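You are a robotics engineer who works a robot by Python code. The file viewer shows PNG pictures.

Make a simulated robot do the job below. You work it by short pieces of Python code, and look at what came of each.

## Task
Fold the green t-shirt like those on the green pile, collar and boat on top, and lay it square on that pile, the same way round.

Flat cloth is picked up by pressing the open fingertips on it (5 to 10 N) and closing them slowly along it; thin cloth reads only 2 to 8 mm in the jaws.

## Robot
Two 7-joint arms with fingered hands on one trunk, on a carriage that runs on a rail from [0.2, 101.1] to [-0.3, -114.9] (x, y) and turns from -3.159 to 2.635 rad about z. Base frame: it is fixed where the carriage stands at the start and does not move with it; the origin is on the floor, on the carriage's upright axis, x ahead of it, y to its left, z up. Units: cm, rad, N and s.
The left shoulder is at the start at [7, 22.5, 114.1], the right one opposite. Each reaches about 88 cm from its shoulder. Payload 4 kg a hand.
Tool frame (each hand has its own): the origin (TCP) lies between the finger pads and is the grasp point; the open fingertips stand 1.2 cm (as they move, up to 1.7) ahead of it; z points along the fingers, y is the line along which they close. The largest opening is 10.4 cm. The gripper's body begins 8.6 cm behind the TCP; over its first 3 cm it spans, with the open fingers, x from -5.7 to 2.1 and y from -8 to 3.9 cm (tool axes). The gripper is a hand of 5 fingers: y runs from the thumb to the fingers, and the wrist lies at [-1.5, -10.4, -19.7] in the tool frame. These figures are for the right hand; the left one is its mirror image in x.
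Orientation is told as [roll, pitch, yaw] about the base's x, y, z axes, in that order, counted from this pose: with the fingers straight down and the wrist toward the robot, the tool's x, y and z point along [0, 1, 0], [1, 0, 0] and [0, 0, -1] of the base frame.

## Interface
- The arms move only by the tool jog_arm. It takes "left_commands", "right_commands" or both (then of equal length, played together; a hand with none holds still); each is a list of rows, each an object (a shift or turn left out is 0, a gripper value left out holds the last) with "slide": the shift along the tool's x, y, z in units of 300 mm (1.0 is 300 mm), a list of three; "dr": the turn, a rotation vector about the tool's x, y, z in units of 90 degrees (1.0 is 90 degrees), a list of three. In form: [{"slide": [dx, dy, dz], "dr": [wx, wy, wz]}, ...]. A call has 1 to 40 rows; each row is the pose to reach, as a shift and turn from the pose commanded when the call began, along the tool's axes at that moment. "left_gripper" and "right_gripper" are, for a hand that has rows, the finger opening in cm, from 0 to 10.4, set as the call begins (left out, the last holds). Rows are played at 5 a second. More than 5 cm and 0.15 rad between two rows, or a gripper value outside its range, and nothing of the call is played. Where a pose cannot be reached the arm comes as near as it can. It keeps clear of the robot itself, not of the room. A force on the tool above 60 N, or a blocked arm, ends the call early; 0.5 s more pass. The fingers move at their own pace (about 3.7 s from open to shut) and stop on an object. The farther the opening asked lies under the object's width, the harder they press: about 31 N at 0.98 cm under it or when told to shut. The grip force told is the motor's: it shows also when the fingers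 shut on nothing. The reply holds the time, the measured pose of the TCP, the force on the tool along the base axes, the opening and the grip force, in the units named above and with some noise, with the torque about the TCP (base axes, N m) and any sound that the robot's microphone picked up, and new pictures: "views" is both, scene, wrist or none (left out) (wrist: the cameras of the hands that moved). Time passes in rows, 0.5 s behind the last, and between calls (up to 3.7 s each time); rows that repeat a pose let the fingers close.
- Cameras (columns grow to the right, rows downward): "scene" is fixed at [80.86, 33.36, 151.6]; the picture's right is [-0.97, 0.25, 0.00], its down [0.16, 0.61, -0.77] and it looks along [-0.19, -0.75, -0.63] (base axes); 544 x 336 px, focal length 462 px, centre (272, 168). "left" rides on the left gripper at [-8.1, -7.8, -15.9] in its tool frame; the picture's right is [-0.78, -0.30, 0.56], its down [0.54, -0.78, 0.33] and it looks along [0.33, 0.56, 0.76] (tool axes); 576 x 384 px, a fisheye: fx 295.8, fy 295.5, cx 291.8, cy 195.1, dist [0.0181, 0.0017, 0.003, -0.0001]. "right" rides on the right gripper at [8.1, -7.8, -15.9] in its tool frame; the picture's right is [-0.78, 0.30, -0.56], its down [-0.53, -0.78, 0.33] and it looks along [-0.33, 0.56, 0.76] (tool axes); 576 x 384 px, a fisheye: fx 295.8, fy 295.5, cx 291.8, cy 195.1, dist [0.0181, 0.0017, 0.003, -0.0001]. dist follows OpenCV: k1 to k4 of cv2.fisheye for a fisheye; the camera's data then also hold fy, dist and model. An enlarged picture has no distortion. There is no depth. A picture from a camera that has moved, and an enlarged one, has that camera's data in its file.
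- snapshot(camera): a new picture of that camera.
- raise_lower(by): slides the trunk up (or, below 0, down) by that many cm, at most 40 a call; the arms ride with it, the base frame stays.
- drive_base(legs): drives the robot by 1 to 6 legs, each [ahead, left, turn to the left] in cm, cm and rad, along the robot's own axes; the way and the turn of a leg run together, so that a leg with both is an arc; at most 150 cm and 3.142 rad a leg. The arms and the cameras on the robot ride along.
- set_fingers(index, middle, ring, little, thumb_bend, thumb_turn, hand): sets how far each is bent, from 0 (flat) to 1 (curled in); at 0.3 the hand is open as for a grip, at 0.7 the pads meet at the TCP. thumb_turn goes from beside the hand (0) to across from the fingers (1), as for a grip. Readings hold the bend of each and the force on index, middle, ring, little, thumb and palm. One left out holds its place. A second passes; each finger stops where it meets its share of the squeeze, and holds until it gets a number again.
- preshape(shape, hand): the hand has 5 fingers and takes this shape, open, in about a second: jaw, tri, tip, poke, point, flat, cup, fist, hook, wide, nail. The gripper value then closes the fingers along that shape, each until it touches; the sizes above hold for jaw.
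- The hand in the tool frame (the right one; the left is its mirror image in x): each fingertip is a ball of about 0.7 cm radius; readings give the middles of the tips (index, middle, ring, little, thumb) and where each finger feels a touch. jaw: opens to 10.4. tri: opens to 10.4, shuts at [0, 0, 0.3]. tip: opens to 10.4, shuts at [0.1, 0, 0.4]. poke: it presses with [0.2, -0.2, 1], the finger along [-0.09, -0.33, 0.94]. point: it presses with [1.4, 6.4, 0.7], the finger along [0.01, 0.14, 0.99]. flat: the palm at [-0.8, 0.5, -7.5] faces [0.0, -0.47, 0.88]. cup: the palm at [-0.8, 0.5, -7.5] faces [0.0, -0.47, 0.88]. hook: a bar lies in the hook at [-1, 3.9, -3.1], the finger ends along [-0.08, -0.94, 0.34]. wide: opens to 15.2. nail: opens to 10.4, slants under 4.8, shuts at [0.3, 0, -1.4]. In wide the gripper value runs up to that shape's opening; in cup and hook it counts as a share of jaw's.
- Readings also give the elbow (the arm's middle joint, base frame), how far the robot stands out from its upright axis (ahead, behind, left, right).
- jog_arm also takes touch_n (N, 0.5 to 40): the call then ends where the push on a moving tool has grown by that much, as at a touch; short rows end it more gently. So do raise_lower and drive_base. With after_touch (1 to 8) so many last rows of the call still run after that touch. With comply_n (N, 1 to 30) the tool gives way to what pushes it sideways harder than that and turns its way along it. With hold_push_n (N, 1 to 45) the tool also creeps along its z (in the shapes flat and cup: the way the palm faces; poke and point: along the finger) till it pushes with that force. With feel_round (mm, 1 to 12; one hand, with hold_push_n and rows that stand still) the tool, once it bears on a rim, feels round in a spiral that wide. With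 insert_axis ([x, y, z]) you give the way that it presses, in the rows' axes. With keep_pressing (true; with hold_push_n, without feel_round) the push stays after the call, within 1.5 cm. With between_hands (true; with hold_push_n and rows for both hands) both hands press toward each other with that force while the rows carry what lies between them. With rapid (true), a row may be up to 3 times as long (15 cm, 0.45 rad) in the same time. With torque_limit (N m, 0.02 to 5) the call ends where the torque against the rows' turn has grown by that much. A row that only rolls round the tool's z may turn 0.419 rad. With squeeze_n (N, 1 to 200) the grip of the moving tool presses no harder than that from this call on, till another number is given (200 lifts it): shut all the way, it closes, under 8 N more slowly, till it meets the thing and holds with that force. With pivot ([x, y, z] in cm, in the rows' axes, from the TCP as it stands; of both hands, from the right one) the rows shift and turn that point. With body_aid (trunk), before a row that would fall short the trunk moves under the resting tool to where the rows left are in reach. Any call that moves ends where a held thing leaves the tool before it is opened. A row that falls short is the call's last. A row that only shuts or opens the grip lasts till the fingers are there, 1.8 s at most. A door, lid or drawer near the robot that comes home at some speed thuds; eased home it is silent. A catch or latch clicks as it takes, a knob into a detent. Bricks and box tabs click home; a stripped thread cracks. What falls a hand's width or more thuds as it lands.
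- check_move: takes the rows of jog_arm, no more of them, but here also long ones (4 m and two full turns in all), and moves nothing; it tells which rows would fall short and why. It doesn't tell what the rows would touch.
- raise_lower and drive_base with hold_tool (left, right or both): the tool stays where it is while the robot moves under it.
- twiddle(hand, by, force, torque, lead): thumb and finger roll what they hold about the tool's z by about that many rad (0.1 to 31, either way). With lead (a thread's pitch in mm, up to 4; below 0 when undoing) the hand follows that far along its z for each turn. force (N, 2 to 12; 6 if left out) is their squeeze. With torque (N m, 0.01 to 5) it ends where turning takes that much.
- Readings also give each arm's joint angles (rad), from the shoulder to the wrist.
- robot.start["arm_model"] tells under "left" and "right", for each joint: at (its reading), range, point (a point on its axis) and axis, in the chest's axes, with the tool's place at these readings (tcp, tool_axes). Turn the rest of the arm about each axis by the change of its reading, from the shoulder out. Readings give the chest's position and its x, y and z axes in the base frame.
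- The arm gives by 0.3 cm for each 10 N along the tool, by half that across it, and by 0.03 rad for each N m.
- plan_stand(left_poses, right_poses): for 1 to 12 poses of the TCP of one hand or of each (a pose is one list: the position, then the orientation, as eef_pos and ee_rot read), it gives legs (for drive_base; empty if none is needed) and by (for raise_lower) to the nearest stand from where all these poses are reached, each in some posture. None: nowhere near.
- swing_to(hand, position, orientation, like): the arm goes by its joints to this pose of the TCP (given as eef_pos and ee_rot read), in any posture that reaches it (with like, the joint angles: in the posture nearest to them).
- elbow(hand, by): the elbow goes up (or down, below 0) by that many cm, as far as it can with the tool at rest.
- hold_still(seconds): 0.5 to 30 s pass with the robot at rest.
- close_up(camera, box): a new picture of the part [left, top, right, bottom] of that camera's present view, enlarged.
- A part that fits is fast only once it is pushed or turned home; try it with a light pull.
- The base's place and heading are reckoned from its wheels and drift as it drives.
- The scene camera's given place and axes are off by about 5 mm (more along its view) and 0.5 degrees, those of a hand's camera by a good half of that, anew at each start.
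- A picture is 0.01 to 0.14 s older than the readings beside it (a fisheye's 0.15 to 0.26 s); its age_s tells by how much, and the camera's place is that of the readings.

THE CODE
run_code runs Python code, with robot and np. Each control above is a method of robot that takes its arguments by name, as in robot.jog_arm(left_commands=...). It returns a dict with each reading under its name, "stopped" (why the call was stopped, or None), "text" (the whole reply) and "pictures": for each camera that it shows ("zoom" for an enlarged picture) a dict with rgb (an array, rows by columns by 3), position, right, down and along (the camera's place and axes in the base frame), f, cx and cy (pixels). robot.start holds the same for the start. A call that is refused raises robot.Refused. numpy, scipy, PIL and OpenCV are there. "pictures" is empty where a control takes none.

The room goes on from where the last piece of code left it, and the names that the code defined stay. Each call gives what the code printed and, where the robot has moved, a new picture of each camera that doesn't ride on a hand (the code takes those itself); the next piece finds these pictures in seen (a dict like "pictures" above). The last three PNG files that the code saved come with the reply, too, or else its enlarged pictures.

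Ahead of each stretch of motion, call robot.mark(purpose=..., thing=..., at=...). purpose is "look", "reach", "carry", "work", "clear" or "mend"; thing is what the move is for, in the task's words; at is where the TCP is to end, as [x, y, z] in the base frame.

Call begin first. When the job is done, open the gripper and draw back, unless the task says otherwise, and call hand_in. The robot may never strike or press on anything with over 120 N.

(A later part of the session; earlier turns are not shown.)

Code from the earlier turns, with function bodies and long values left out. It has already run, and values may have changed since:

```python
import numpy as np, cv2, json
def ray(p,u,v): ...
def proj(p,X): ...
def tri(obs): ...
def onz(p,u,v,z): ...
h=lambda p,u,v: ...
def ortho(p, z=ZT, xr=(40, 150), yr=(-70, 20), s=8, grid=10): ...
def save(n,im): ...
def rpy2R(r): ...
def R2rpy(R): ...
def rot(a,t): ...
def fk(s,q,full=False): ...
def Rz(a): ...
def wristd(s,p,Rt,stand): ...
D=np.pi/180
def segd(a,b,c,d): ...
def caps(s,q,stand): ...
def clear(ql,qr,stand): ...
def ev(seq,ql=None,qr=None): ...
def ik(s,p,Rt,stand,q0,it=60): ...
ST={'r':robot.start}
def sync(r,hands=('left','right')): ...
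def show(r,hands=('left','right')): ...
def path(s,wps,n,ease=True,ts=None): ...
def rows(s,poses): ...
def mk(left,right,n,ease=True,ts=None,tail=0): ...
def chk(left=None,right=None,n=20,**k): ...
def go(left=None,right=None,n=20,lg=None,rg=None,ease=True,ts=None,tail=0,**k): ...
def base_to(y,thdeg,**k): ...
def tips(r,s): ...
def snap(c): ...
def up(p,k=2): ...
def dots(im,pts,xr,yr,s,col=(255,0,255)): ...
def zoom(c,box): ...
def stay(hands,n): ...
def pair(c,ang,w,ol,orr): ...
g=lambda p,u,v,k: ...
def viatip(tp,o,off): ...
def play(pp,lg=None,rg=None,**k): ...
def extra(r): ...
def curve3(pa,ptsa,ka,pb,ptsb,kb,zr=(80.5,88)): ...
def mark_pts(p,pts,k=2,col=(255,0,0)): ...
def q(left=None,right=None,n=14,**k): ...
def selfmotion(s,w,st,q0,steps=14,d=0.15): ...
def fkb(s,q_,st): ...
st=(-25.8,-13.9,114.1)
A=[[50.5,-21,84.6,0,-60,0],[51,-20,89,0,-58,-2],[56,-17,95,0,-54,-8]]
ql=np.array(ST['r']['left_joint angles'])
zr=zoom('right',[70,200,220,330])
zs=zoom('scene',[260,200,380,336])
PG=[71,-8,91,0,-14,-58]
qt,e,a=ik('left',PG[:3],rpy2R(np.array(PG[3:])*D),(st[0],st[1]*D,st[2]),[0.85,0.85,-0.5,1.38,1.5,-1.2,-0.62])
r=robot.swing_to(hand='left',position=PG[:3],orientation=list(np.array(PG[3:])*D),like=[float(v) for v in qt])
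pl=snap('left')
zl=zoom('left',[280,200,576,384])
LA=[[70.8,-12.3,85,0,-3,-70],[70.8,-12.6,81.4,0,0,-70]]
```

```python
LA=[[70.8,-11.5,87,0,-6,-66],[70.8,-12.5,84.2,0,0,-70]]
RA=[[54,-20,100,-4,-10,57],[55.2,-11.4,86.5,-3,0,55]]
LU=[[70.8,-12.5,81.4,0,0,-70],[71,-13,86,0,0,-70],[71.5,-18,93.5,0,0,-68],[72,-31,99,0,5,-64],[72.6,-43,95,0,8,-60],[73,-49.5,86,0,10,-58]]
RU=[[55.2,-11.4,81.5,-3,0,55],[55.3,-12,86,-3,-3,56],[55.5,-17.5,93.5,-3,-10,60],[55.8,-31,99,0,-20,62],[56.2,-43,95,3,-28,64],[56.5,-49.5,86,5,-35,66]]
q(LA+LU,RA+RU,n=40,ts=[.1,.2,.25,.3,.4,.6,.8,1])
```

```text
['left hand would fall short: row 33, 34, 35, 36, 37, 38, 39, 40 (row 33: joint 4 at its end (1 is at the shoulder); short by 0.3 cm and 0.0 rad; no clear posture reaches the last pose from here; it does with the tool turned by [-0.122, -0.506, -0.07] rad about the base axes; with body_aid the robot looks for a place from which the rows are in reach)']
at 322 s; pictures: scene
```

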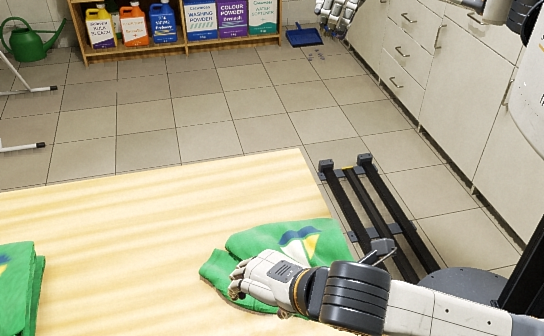

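```python
robot.mark(purpose='reach',thing='green t-shirt, both shoulders',at=[55.2,-11.4,81.5])
r=go(left=LA,right=RA,n=18,lg=4.4,rg=4.4)
TL=tips(r,'left');TR=tips(r,'right');print(TL.round(1),TR.round(1))
zl=zoom('left',[240,130,576,384]);zr=zoom('right',[170,150,400,350])
pts=[[t[0],t[1],81.0] for t in TL[[0,1,2,4]]]+[[t[0],t[1],82.0] for t in TR[[0,1,2,4]]]
save('a.png',mark_pts(zl,pts));save('b.png',mark_pts(zr,pts))
```

```text
t 325.8 stopped None base [-0.51, -25.95, -0.243] chest [-0.09, -25.82, 114.11]
  left [70.77, -12.52, 84.25] [  0.3  -0.1 -70. ] F [-0.9, -0.3, 0.3] w 4.44 g 0.1 ff [0.1, 0.1, 0.0, 0.1, 0.1, 0.0] el [38.9, 9.4, 99.5]
  right [55.18, -11.41, 86.35] [-2.8 -0.2 55.1] F [0.6, 0.8, 0.1] w 4.41 g 0.1 ff [0.1, 0.0, 0.0, 0.1, 0.1, 0.1] el [35.0, -48.7, 108.8]
  >> left joints allow a turn about the tool's z of: [0.873, -1.571]
  >> right joints allow a turn about the tool's z of: [0.873, -0.698]
[[ 71.2 -15.5  83.9]
 [ 72.8 -14.9  83.9]
 [ 74.3 -14.3  84.2]
 [ 75.9 -14.   85.5]
 [ 69.7  -9.7  83.9]] [[ 56.4  -8.6  86. ]
 [ 57.8  -9.6  86. ]
 [ 59.1 -10.5  86.5]
 [ 60.6 -11.2  87.8]
 [ 53.4 -13.9  86.1]]
at 326 s; pictures: scene, a.png, b.png
```

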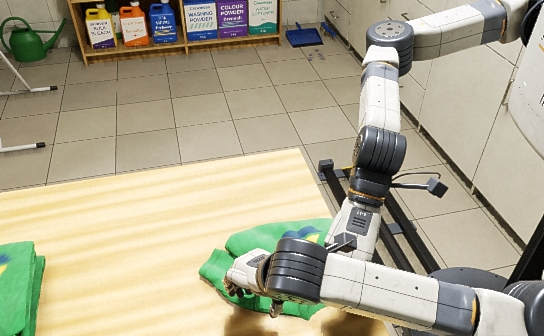

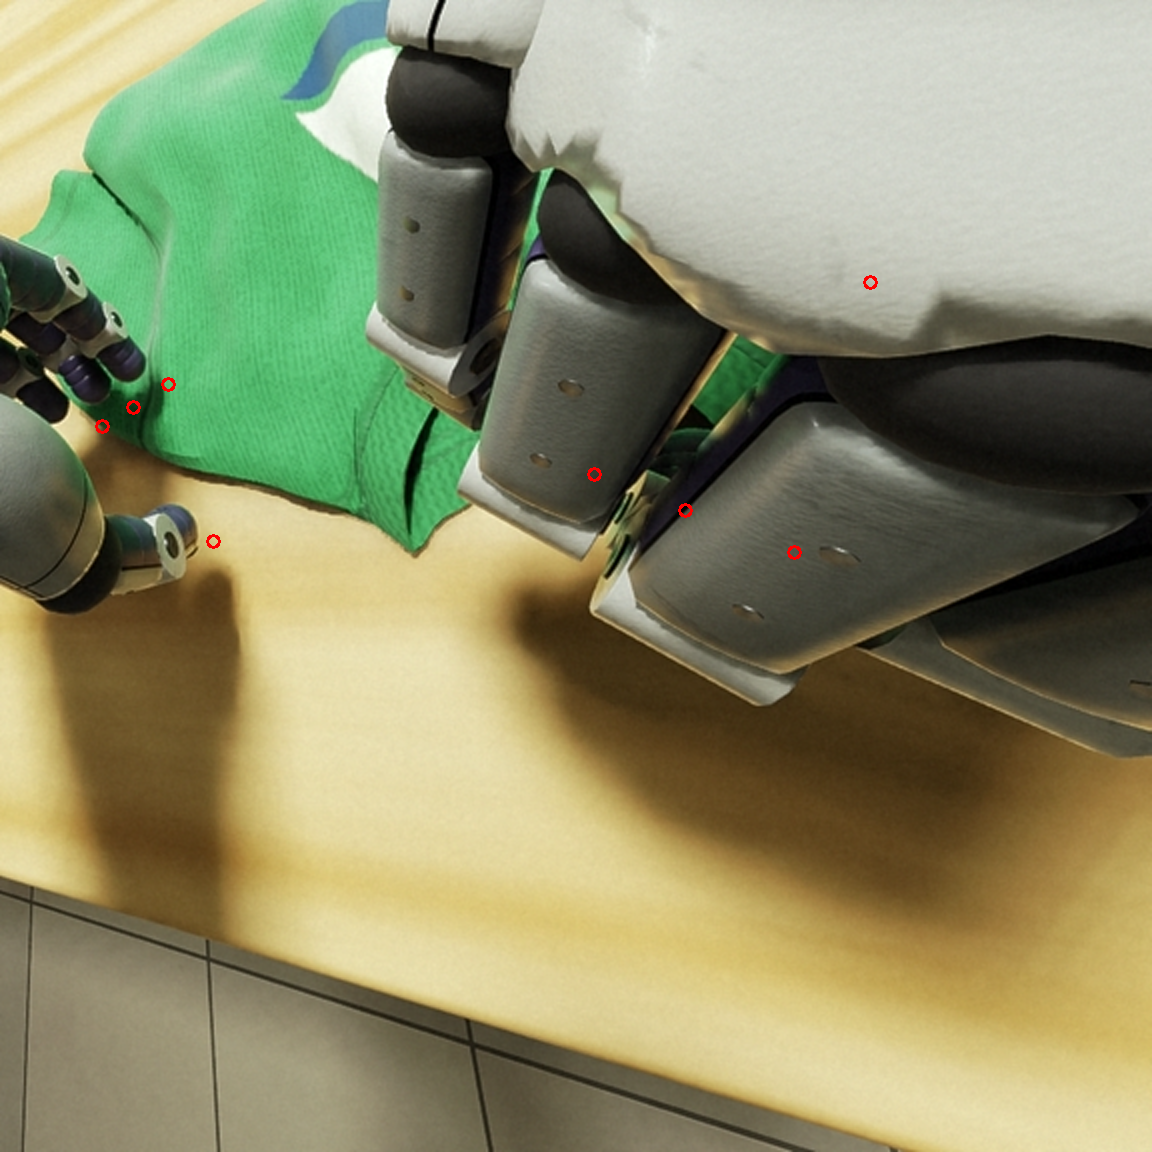

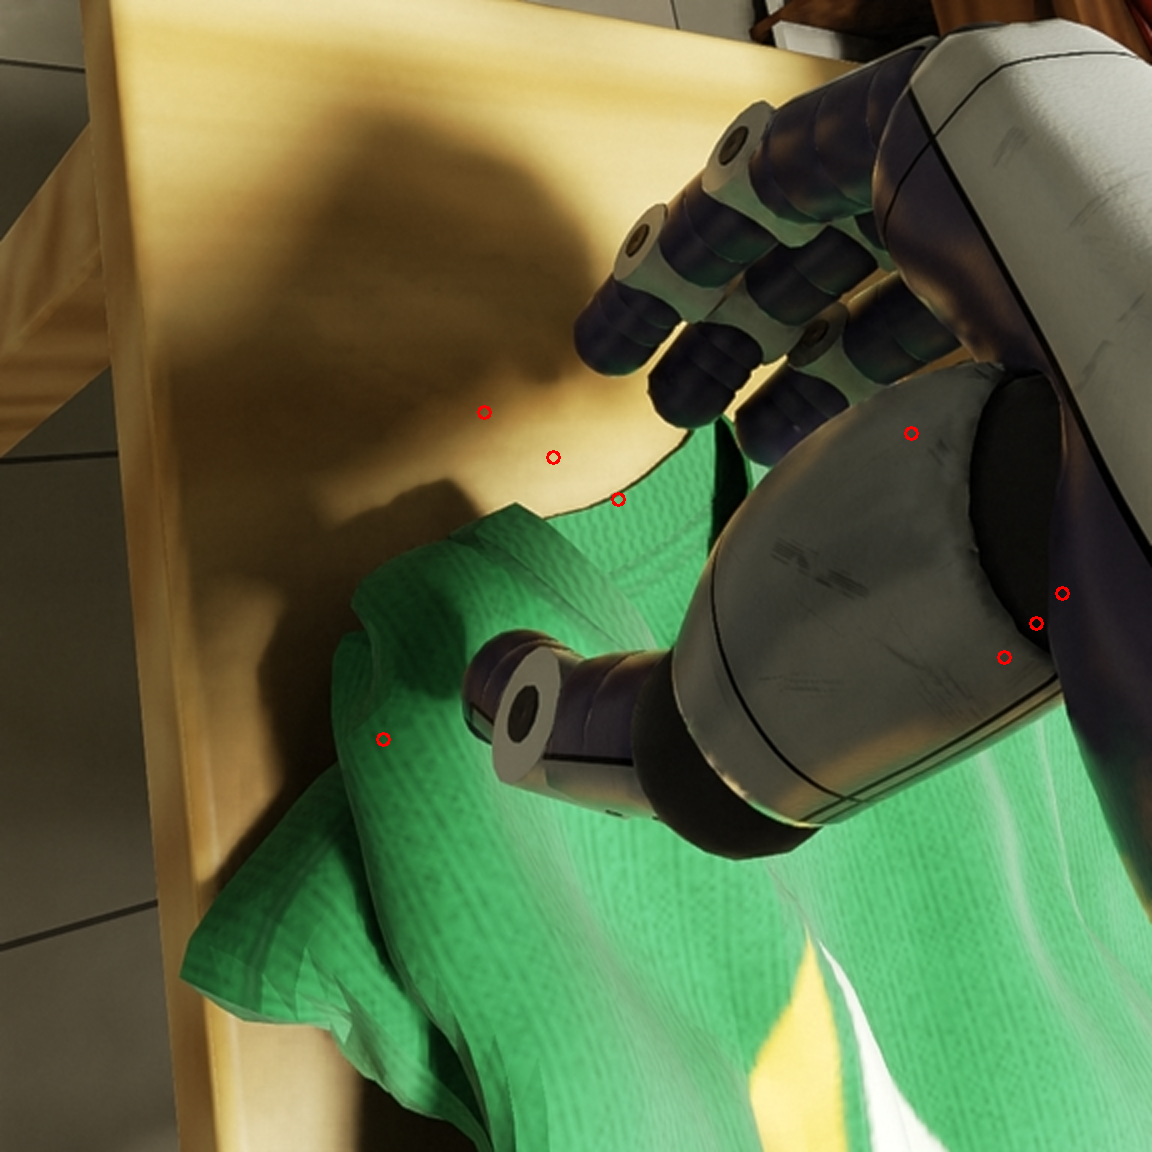

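```python
for uv in [(355,590),(420,547),(515,505),(335,770),(185,950)]: print(onz(*g(zr,*uv,2),81.0),onz(*g(zr,*uv,2),82.7))
r=go(left=[[70.8,-12.7,81.65,0,0,-70]],right=[[55.6,-10.3,81.75,-3,0,55]],n=7)
r=play(stay(['left','right'],4),hold_push_n=6)
r=play(stay(['left','right'],10),lg=0,rg=0,hold_push_n=6)
robot.mark(purpose='mend',thing='green t-shirt, reopen the half fold',at=[73,-49.5,86])
r=go(left=[[70.9,-13,85,0,0,-70],[71.2,-15,89,0,0,-69]],right=[[55.6,-11.2,85,-3,-2,55],[55.5,-14,89,-3,-5,57]],n=9)
zl=zoom('left',[240,130,576,384]);zr=zoom('right',[120,150,400,384])
save('a.png',up(zl,2));save('b.png',up(zr,2))
```

```text
[ 53.79 -11.43  81.  ] [ 52.94 -11.54  82.7 ]
[ 55.18 -10.85  81.  ] [ 54.22 -11.    82.7 ]
[ 57.38 -10.29  81.  ] [ 56.24 -10.49  82.7 ]
[ 53.01 -14.27  81.  ] [ 52.22 -14.14  82.7 ]
[ 50.3  -16.23  81.  ] [ 49.74 -15.95  82.7 ]
t 327.5 stopped None base [-0.51, -25.95, -0.243] chest [-0.12, -25.83, 114.18]
  left [70.76, -12.78, 81.69] [  0.3  -0.1 -70. ] F [-0.5, 0.2, 0.5] w 4.44 g 0.0 ff [0.0, 0.0, 0.0, 0.0, 0.0, 0.0] el [38.7, 8.9, 98.6]
  right [55.58, -10.32, 81.67] [-2.8 -0.3 55. ] F [0.0, 0.0, 2.0] w 4.44 g 0.1 ff [0.0, 0.0, 0.0, 0.0, 0.1, 0.1] el [34.1, -46.8, 105.1]
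  >> left joints allow a turn about the tool's z of: [0.698, -1.571]
  >> right joints allow a turn about the tool's z of: [0.698, -0.524]
t 329.0 stopped None base [-0.51, -25.94, -0.243] chest [-0.23, -25.84, 114.18]
  left [70.8, -12.74, 81.49] [  0.4  -0.6 -69.9] F [-0.8, 0.3, 5.1] w 4.38 g 0.1 ff [0.1, 0.0, 0.1, 0.1, 0.0, 0.1] el [38.6, 8.8, 98.4]
  right [55.47, -10.31, 81.59] [-2.9  0.  55. ] F [0.3, 0.5, 5.4] w 4.3 g 0.1 ff [0.0, 0.0, 0.1, 0.1, 0.1, 0.1] el [34.0, -46.7, 105.1]
  >> left_mean force: [-0.32, 0.25, 3.72]
  >> right_mean force: [0.03, 0.22, 3.94]
  >> left joints allow a turn about the tool's z of: [0.698, -1.571]
  >> right joints allow a turn about the tool's z of: [0.698, -0.524]
t 333.4 stopped None base [-0.51, -25.94, -0.243] chest [-0.24, -25.86, 114.18]
  left [70.75, -12.82, 81.53] [  0.4  -0.3 -69.9] F [-0.2, -0.3, 5.6] w 0.0 g 31.9 ff [0.0, 0.0, 0.0, 0.1, 0.1, 0.0] el [38.6, 8.8, 98.5]
  right [55.46, -10.34, 81.55] [-3.  -0.3 55.1] F [-0.7, -0.1, 5.8] w 0.0 g 30.9 ff [0.1, 0.1, 0.1, 0.1, 0.1, 0.0] el [34.0, -46.8, 105.0]
  >> left_mean force: [-0.63, -0.29, 5.99]
  >> right_mean force: [-0.46, -0.11, 5.76]
  >> left joints allow a turn about the tool's z of: [0.698, -1.571]
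  >> right joints allow a turn about the tool's z of: [0.698, -0.524]
t 335.7 stopped None base [-0.51, -25.94, -0.243] chest [-0.08, -25.81, 114.18]
  left [71.28, -14.94, 88.57] [ -0.5   0.4 -69.4] F [-0.4, 0.0, 0.1] w 0.0 g 31.0 ff [0.0, 0.0, 0.0, 0.0, 0.0, 0.1] el [40.6, 7.7, 101.1]
  right [55.7, -13.93, 88.64] [-2.7 -4.8 57.1] F [0.2, 0.3, -0.3] w 0.0 g 31.0 ff [0.1, 0.1, 0.0, 0.0, 0.0, 0.0] el [34.5, -52.6, 107.4]
  >> left joints allow a turn about the tool's z of: [0.873, -2.269]
  >> right joints allow a turn about the tool's z of: [1.222, -0.873]
at 336 s; pictures: scene, a.png, b.png
```

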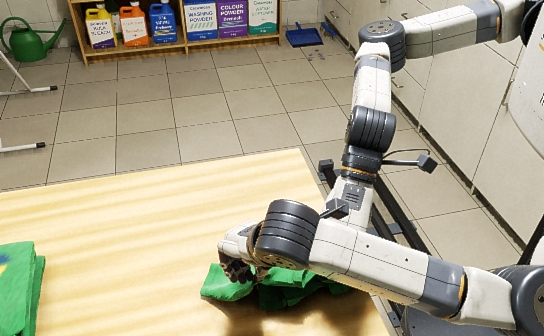

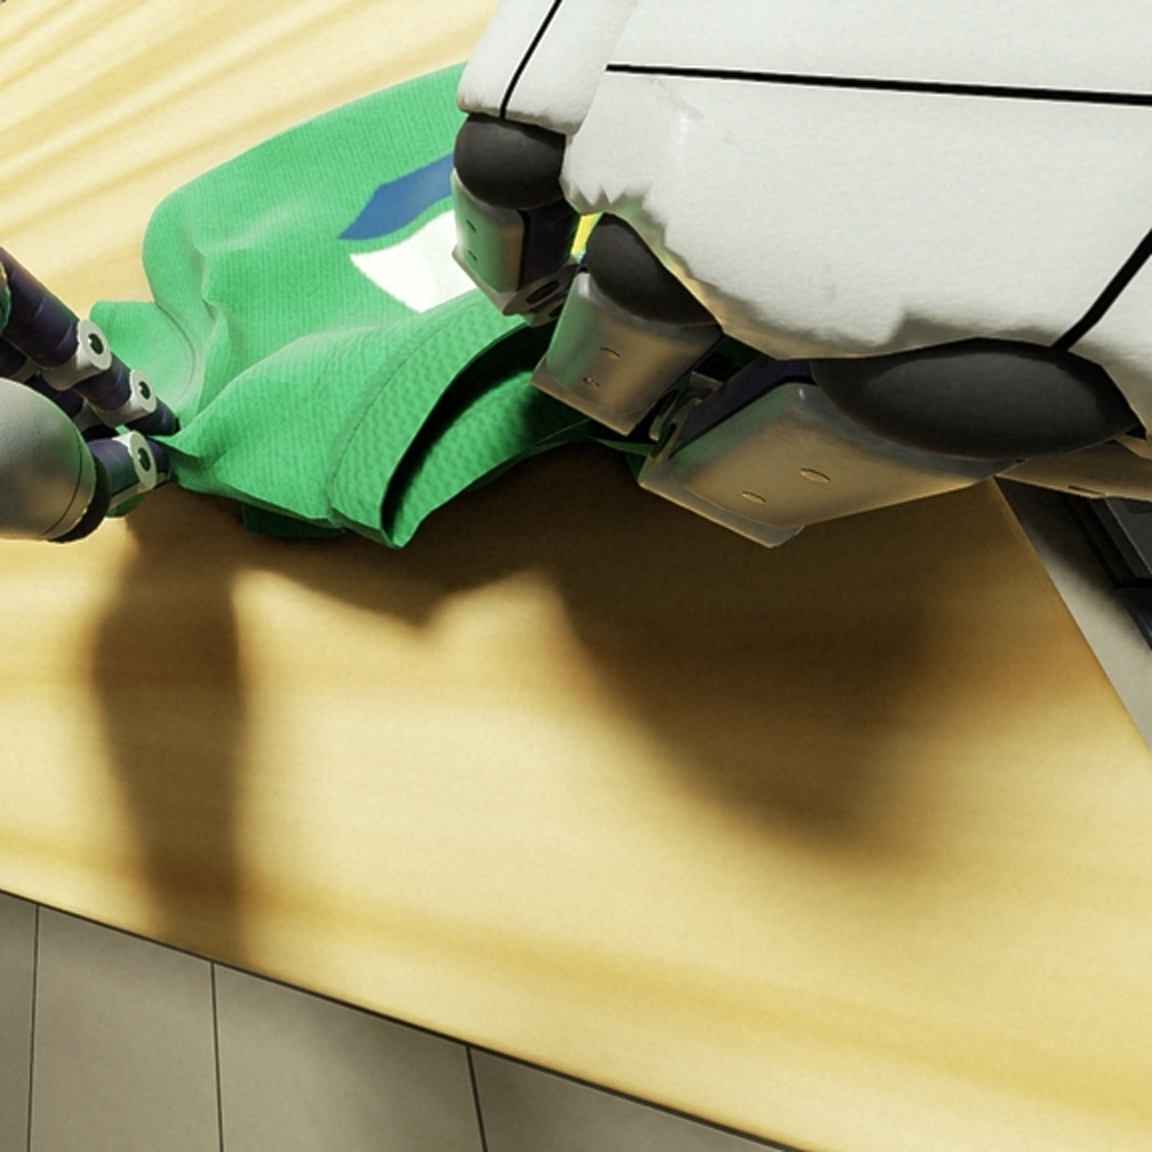

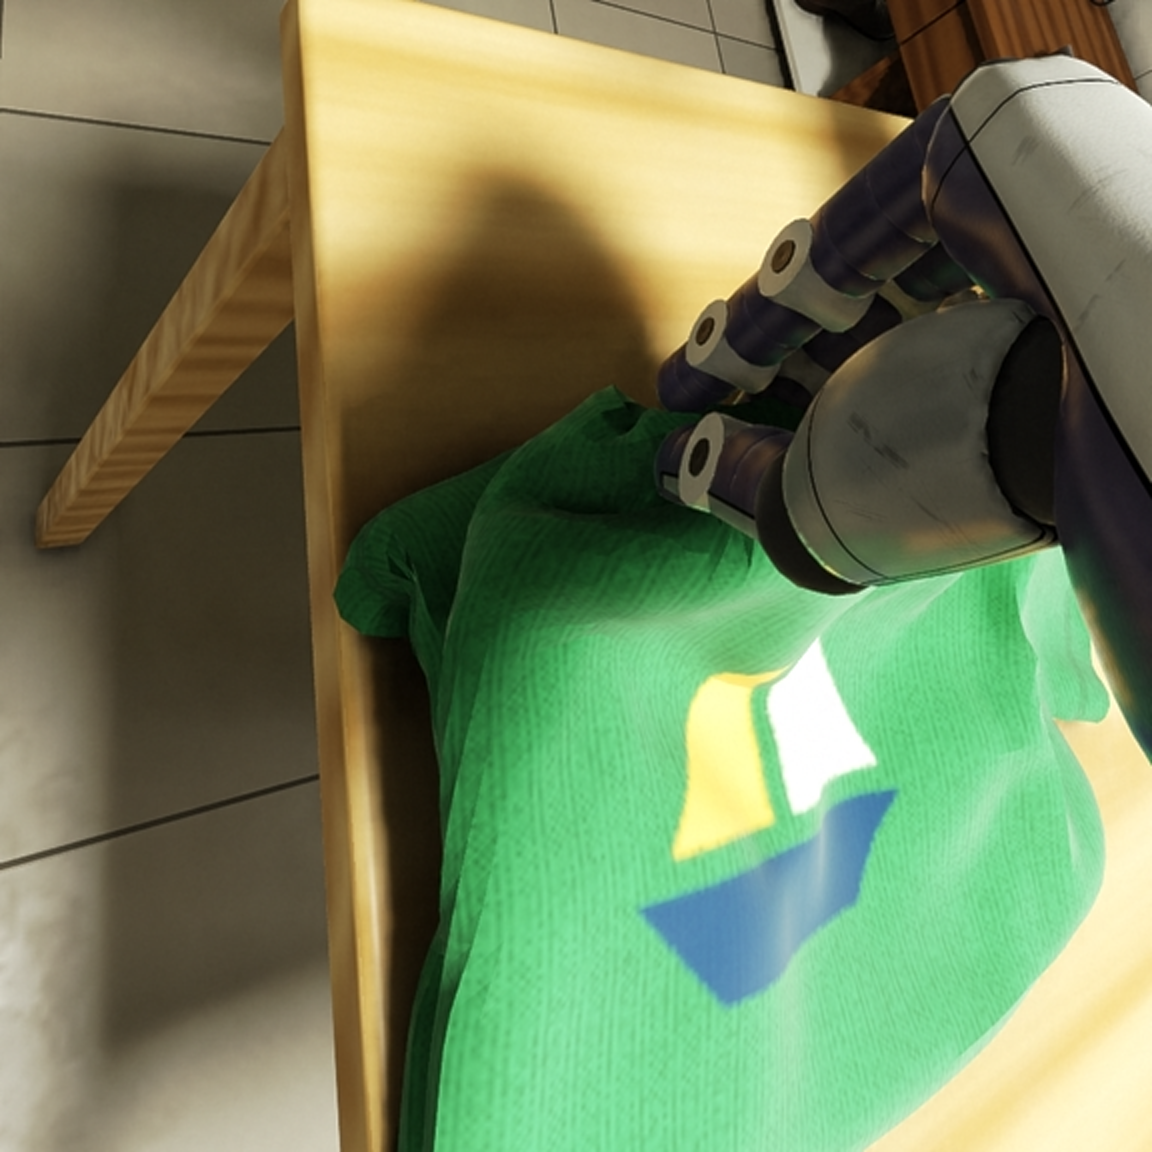

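```python
L1=[[71.6,-19.5,95,0,0,-68],[72,-26,98.7,0,2,-66]];R1=[[55.7,-19,95,-3,-10,60],[55.8,-26,98.7,0,-16,62]]
if q(L1,R1,n=10):
    r=go(left=L1,right=R1,n=10)
    r=base_to(-36,-13.92)
    zs=zoom('scene',[170,130,380,336]);pl=snap('left');pr=snap('right')
    save('a.png',up(zs,2));save('b.png',up(pl,2));save('c.png',up(pr,2))
```

```text
['every row is in reach']
t 338.1 stopped None base [-0.51, -25.94, -0.243] chest [-0.09, -25.83, 114.1]
  left [72.02, -25.99, 98.69] [  0.2   1.8 -65.7] F [-0.7, -0.1, 0.1] w 0.0 g 30.7 ff [0.0, 0.1, 0.0, 0.0, 0.1, 0.0] el [44.8, 0.0, 106.3]
  right [55.7, -26.05, 98.7] [ -0.1 -15.6  61.7] F [0.2, 0.5, -0.2] w 0.0 g 31.3 ff [0.0, 0.0, 0.0, 0.0, 0.0, 0.0] el [30.9, -65.5, 109.0]
  >> left joints allow a turn about the tool's z of: [0.698, -2.618]
  >> right joints allow a turn about the tool's z of: [3.316, -2.094]
t 339.8 stopped None base [-0.13, -35.89, -0.243] chest [-0.12, -36.02, 114.1]
  left [72.0, -36.27, 98.64] [  0.4   2.1 -65.8] F [-1.1, 0.0, -0.2] w 0.0 g 31.0 ff [0.0, 0.0, 0.0, 0.0, 0.1, 0.0] el [44.8, -10.2, 106.3]
  right [55.67, -36.22, 98.7] [  0.1 -16.   61.6] F [0.1, 0.4, -0.7] w 0.0 g 30.9 ff [0.1, 0.1, 0.0, 0.1, 0.0, 0.1] el [30.8, -75.7, 108.9]
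at 341 s; pictures: scene, a.png, b.png, c.png
```

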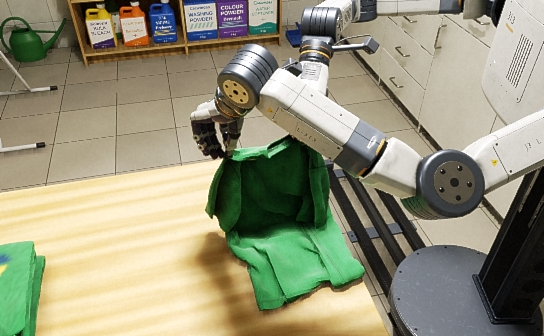

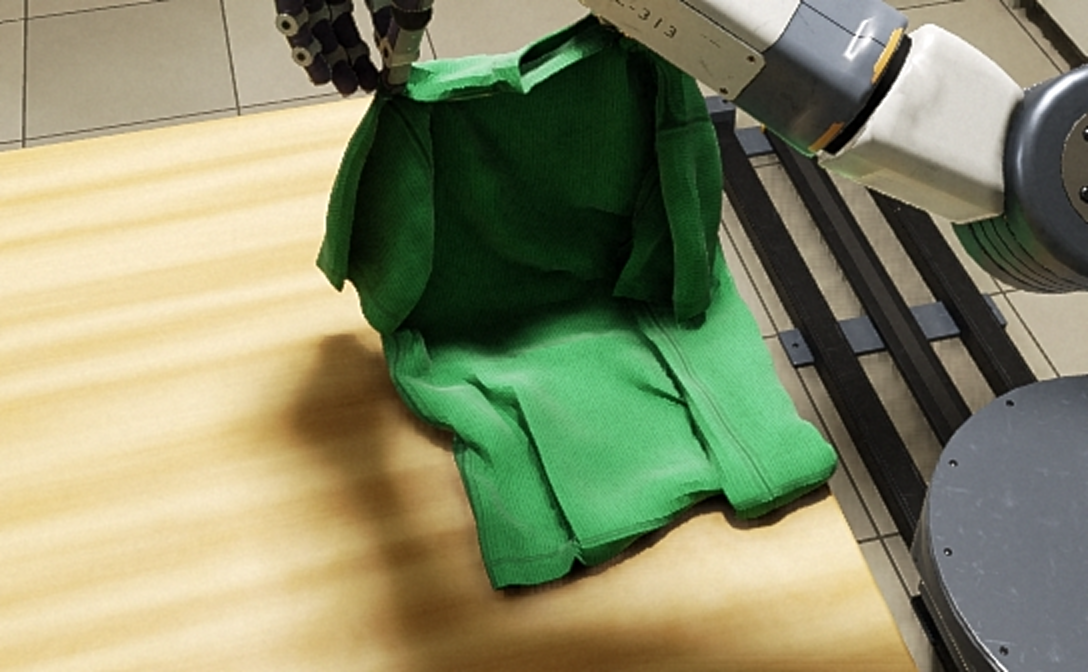

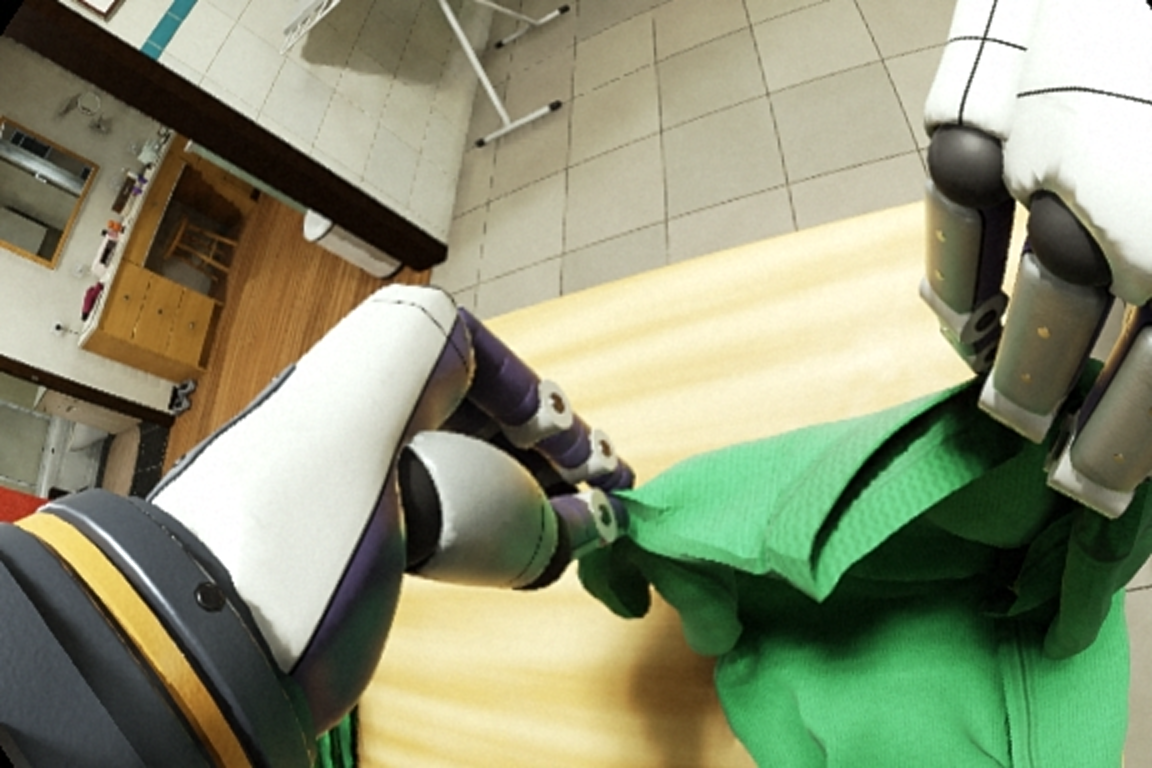

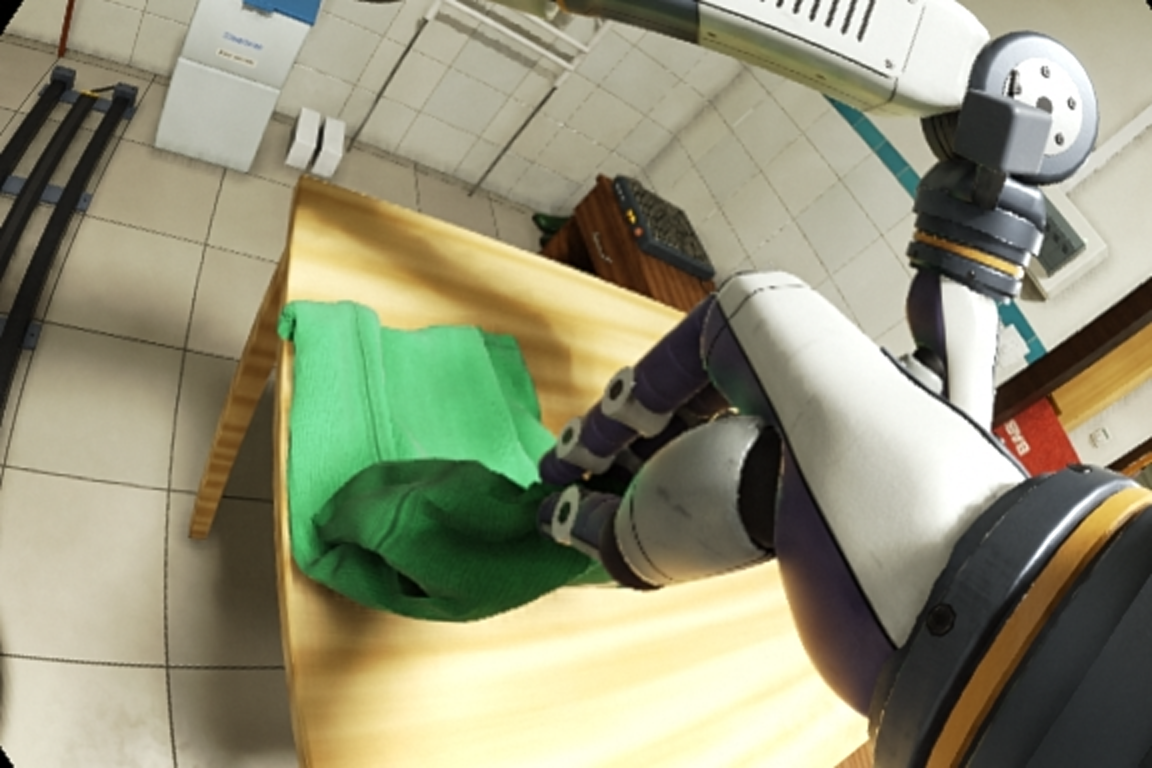

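```python
zs=zoom('scene',[270,130,370,300]);zr=zoom('right',[135,200,305,340]);zl=zoom('left',[420,230,576,384])
save('a.png',up(zs,2));save('b.png',up(zr,2));save('c.png',up(zl,2))
```

```text
at 341 s; pictures: a.png, b.png, c.png
```

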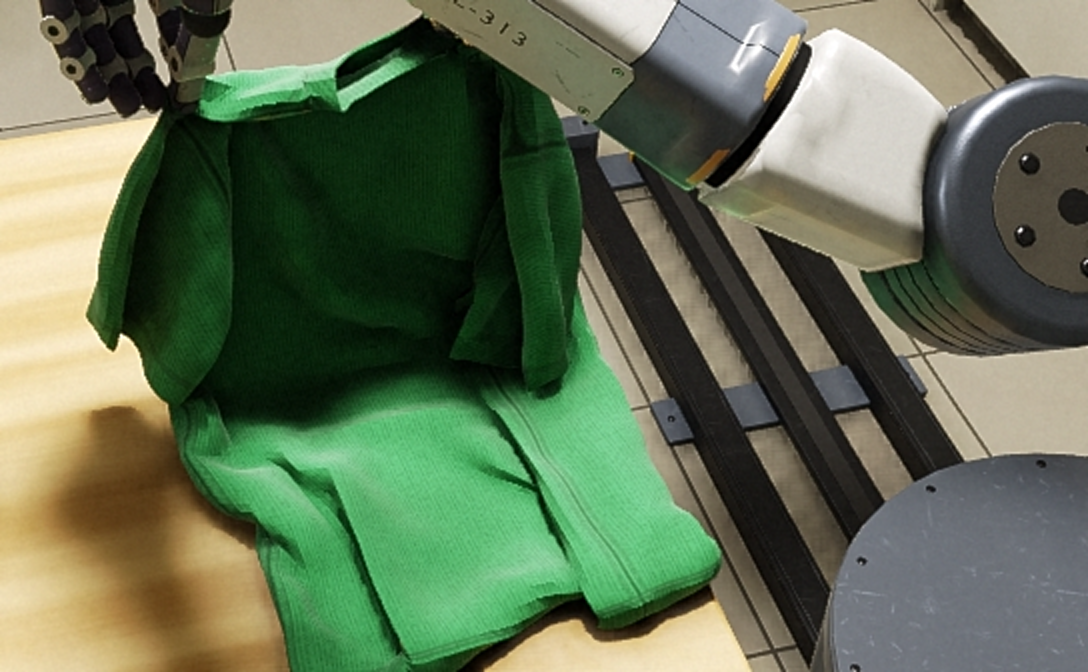

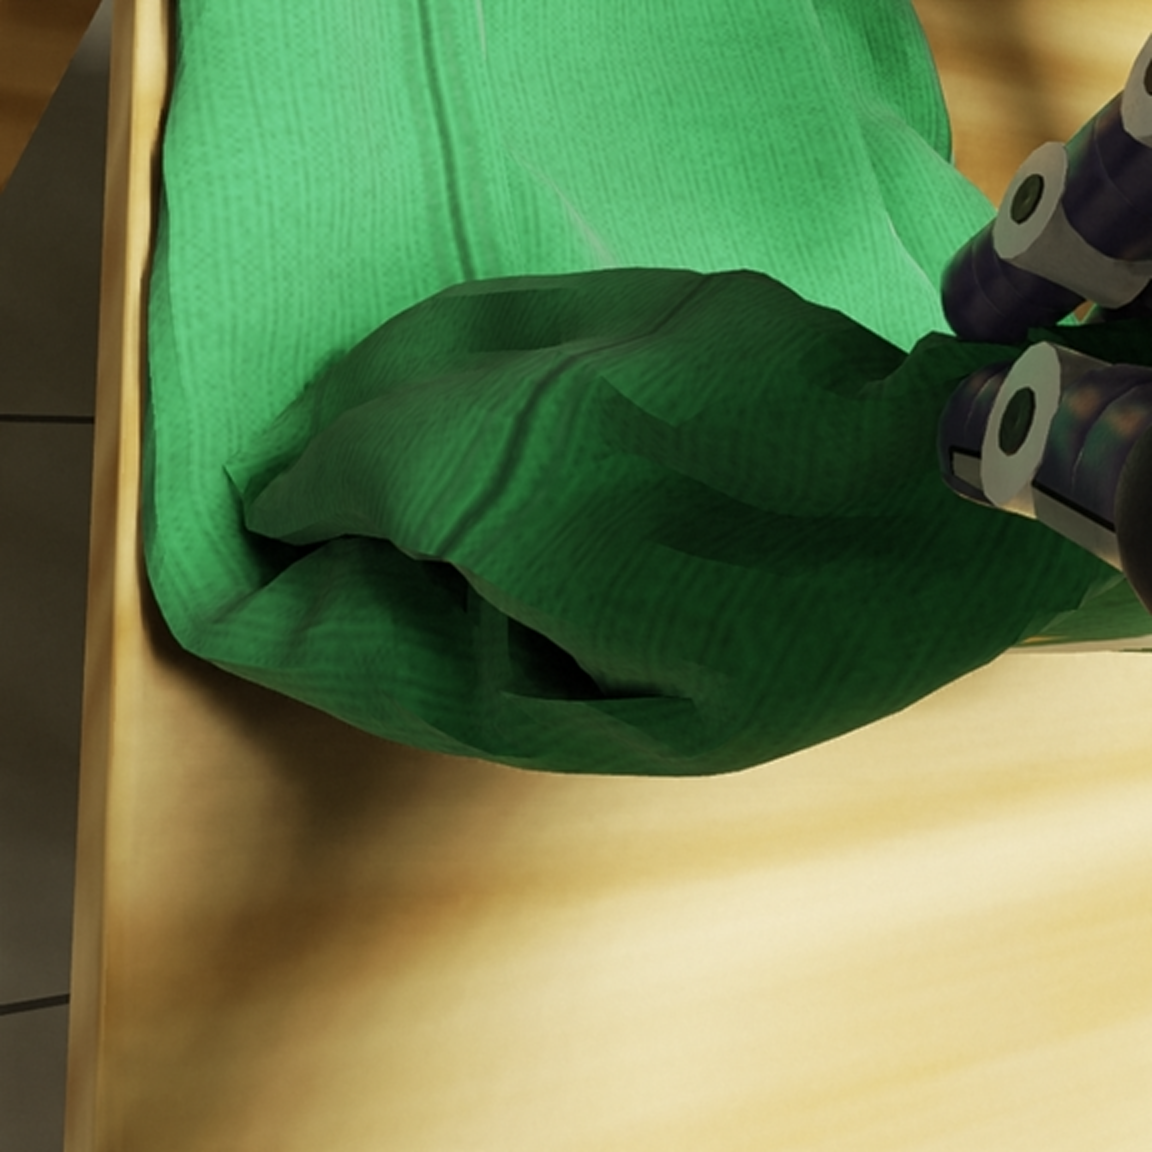

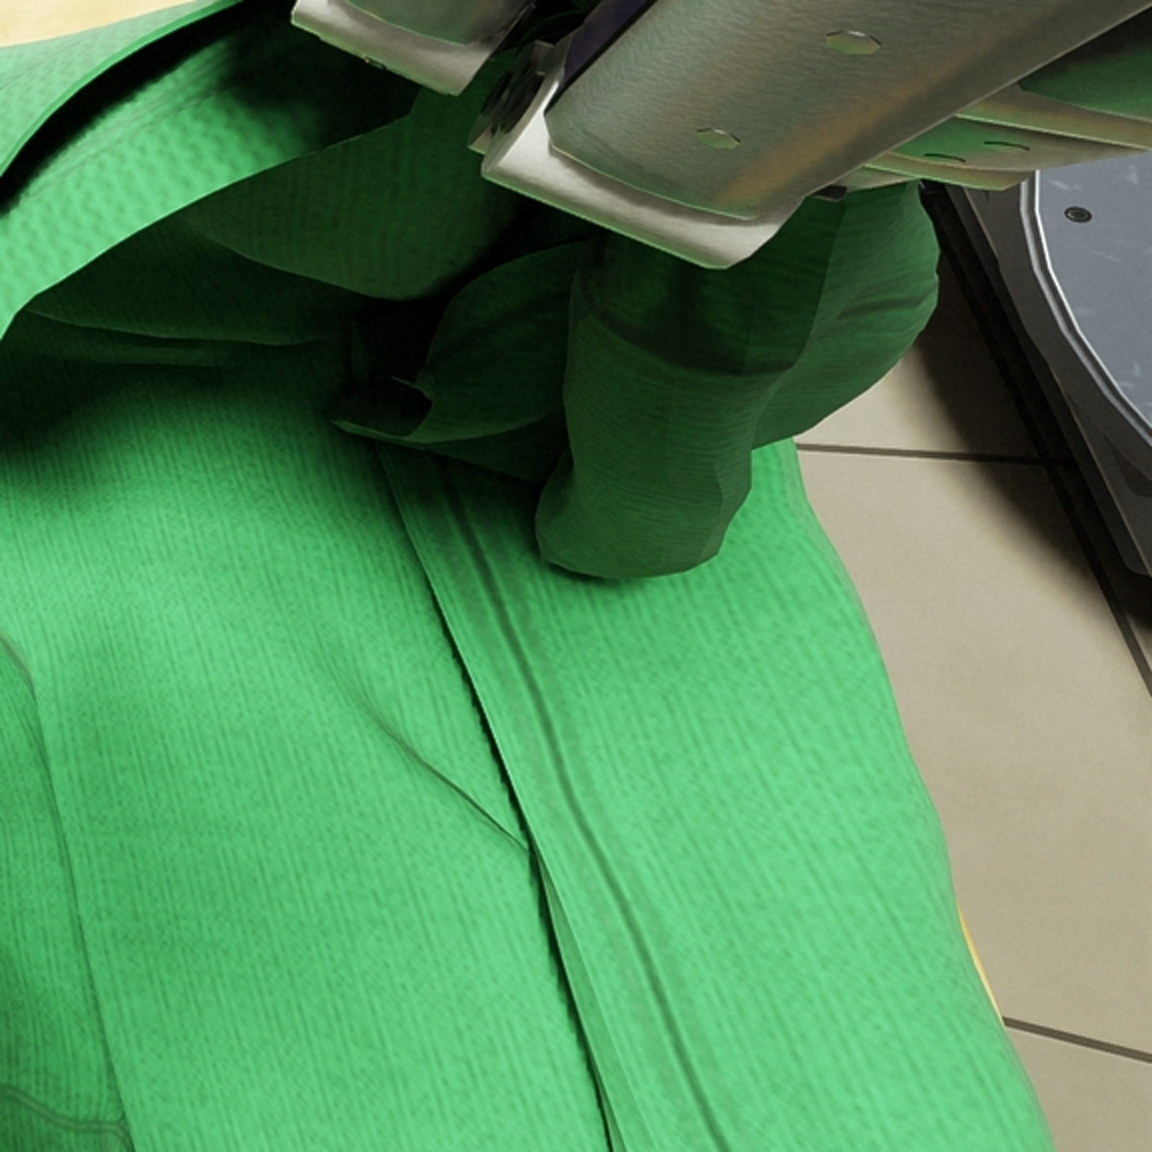

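```python
L1=[[72.6,-44,95,0,5,-62],[73.3,-49.5,89,0,7,-60],[73.6,-51.5,85,0,8,-60]]
R1=[[56.2,-44,95,3,-20,52],[56.8,-49.5,89,8,-24,44],[57,-51.5,85,10,-25,42]]
if q(L1,R1,n=14):
    r=go(left=L1,right=R1,n=14)
    zs=zoom('scene',[170,130,380,336]);pl=snap('left');pr=snap('right')
    save('a.png',up(zs,2));save('b.png',up(pl,2));save('c.png',up(pr,2))
```

```text
['every row is in reach']
t 344.8 stopped None base [-0.13, -35.92, -0.241] chest [-0.1, -35.93, 114.08]
  left [73.55, -51.46, 85.08] [ -0.3   7.9 -60.2] F [-1.1, -0.2, 0.5] w 0.0 g 31.2 ff [0.1, 0.0, 0.0, 0.1, 0.0, 0.0] el [43.0, -28.8, 108.4]
  right [57.07, -51.42, 85.05] [ 10.  -25.1  42.1] F [0.3, 0.7, -0.5] w 0.0 g 31.0 ff [0.0, 0.1, 0.0, 0.1, 0.0, 0.0] el [20.1, -83.8, 99.5]
  >> left joints allow a turn about the tool's z of: [0.0, -1.222]
  >> right joints allow a turn about the tool's z of: [0.0, -2.618]
at 345 s; pictures: scene, a.png, b.png, c.png
```

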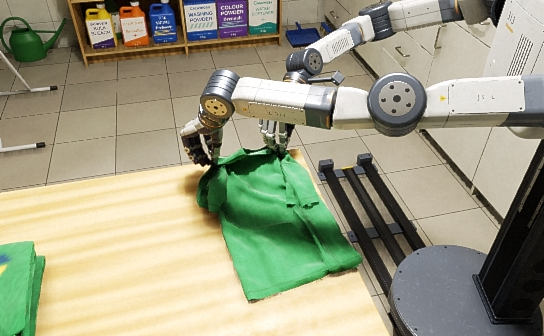

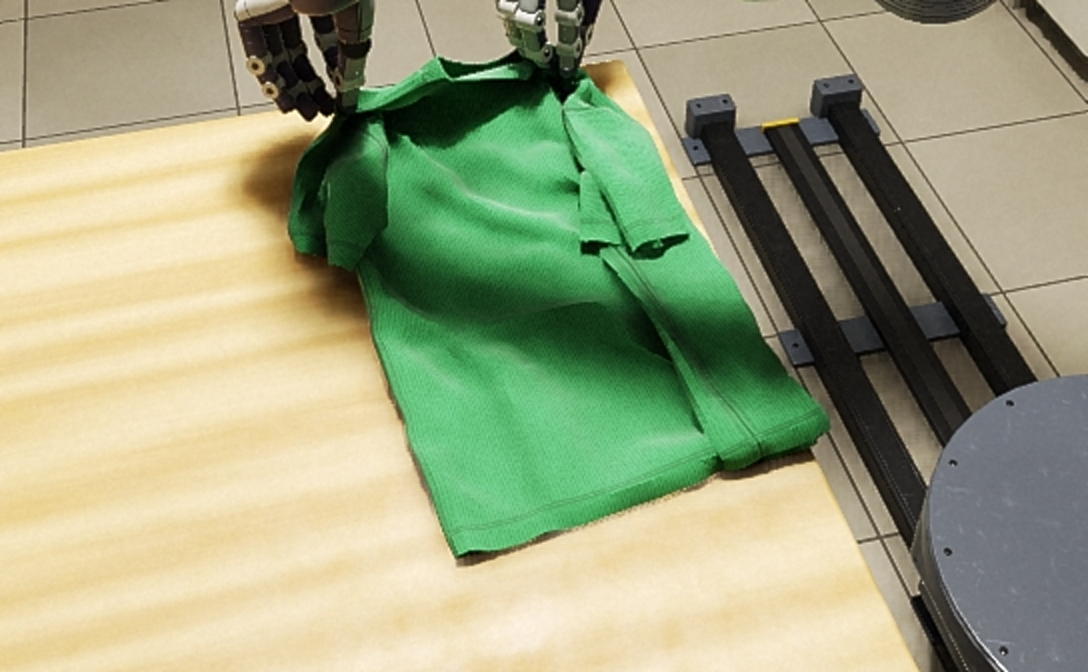

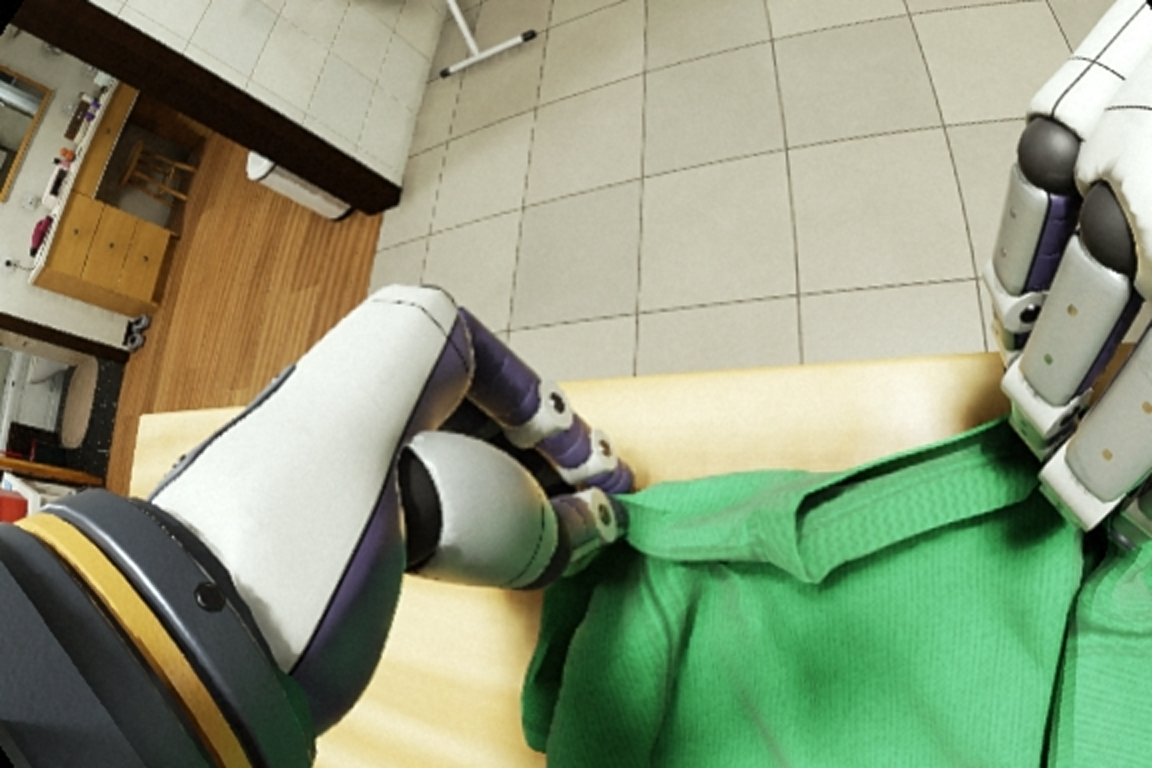

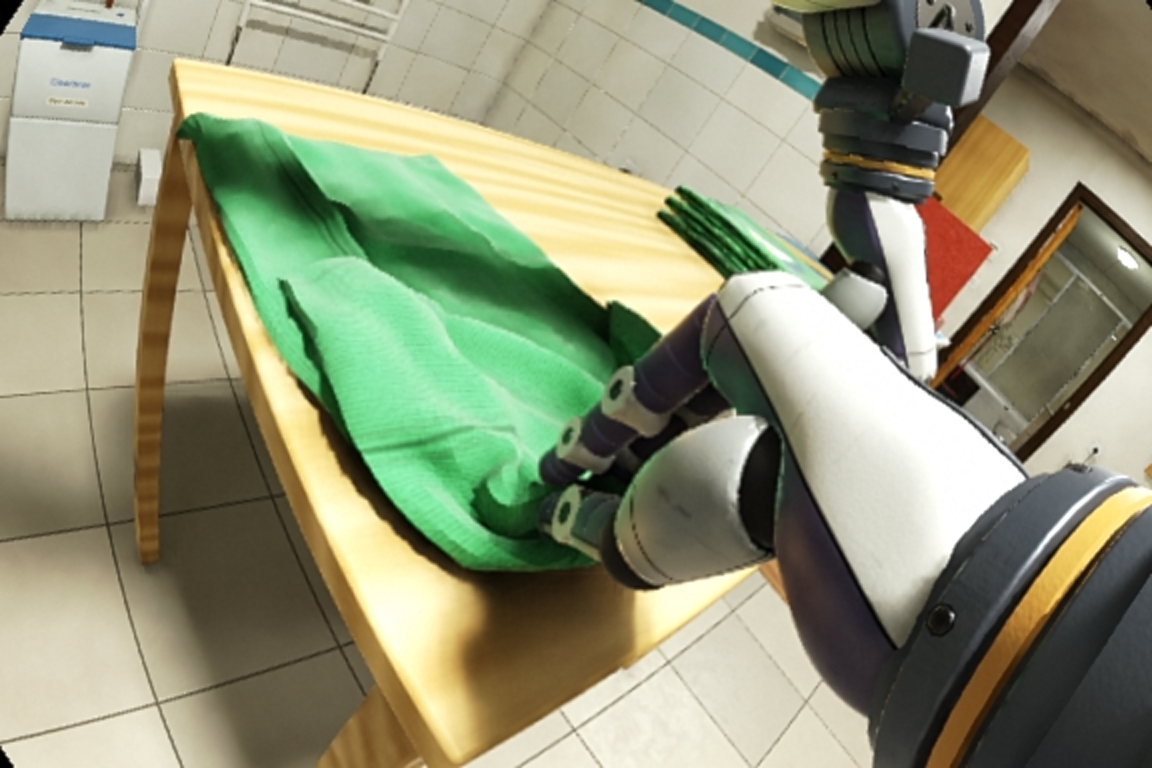

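```python
save('a.png',ortho(zs,81.2,(46,84),(-60,-8),20,5))
for uv in [(458,555),(400,400),(362,275),(722,465),(828,430),(700,425),(605,252),(690,235),(583,243)]: print(uv,onz(*g(zs,*uv,2),81.0))
```

```text
(458, 555) [ 72.94 -15.    81.  ]
(400, 400) [ 74.07 -26.58  81.  ]
(362, 275) [ 74.6  -37.66  81.  ]
(722, 465) [ 56.85 -17.21  81.  ]
(828, 430) [ 49.89 -18.09  81.  ]
(700, 425) [ 57.12 -20.31  81.  ]
(605, 252) [ 58.47 -35.81  81.  ]
(690, 235) [ 52.42 -35.97  81.  ]
(583, 243) [ 59.67 -37.01  81.  ]
at 345 s; pictures: a.png
```

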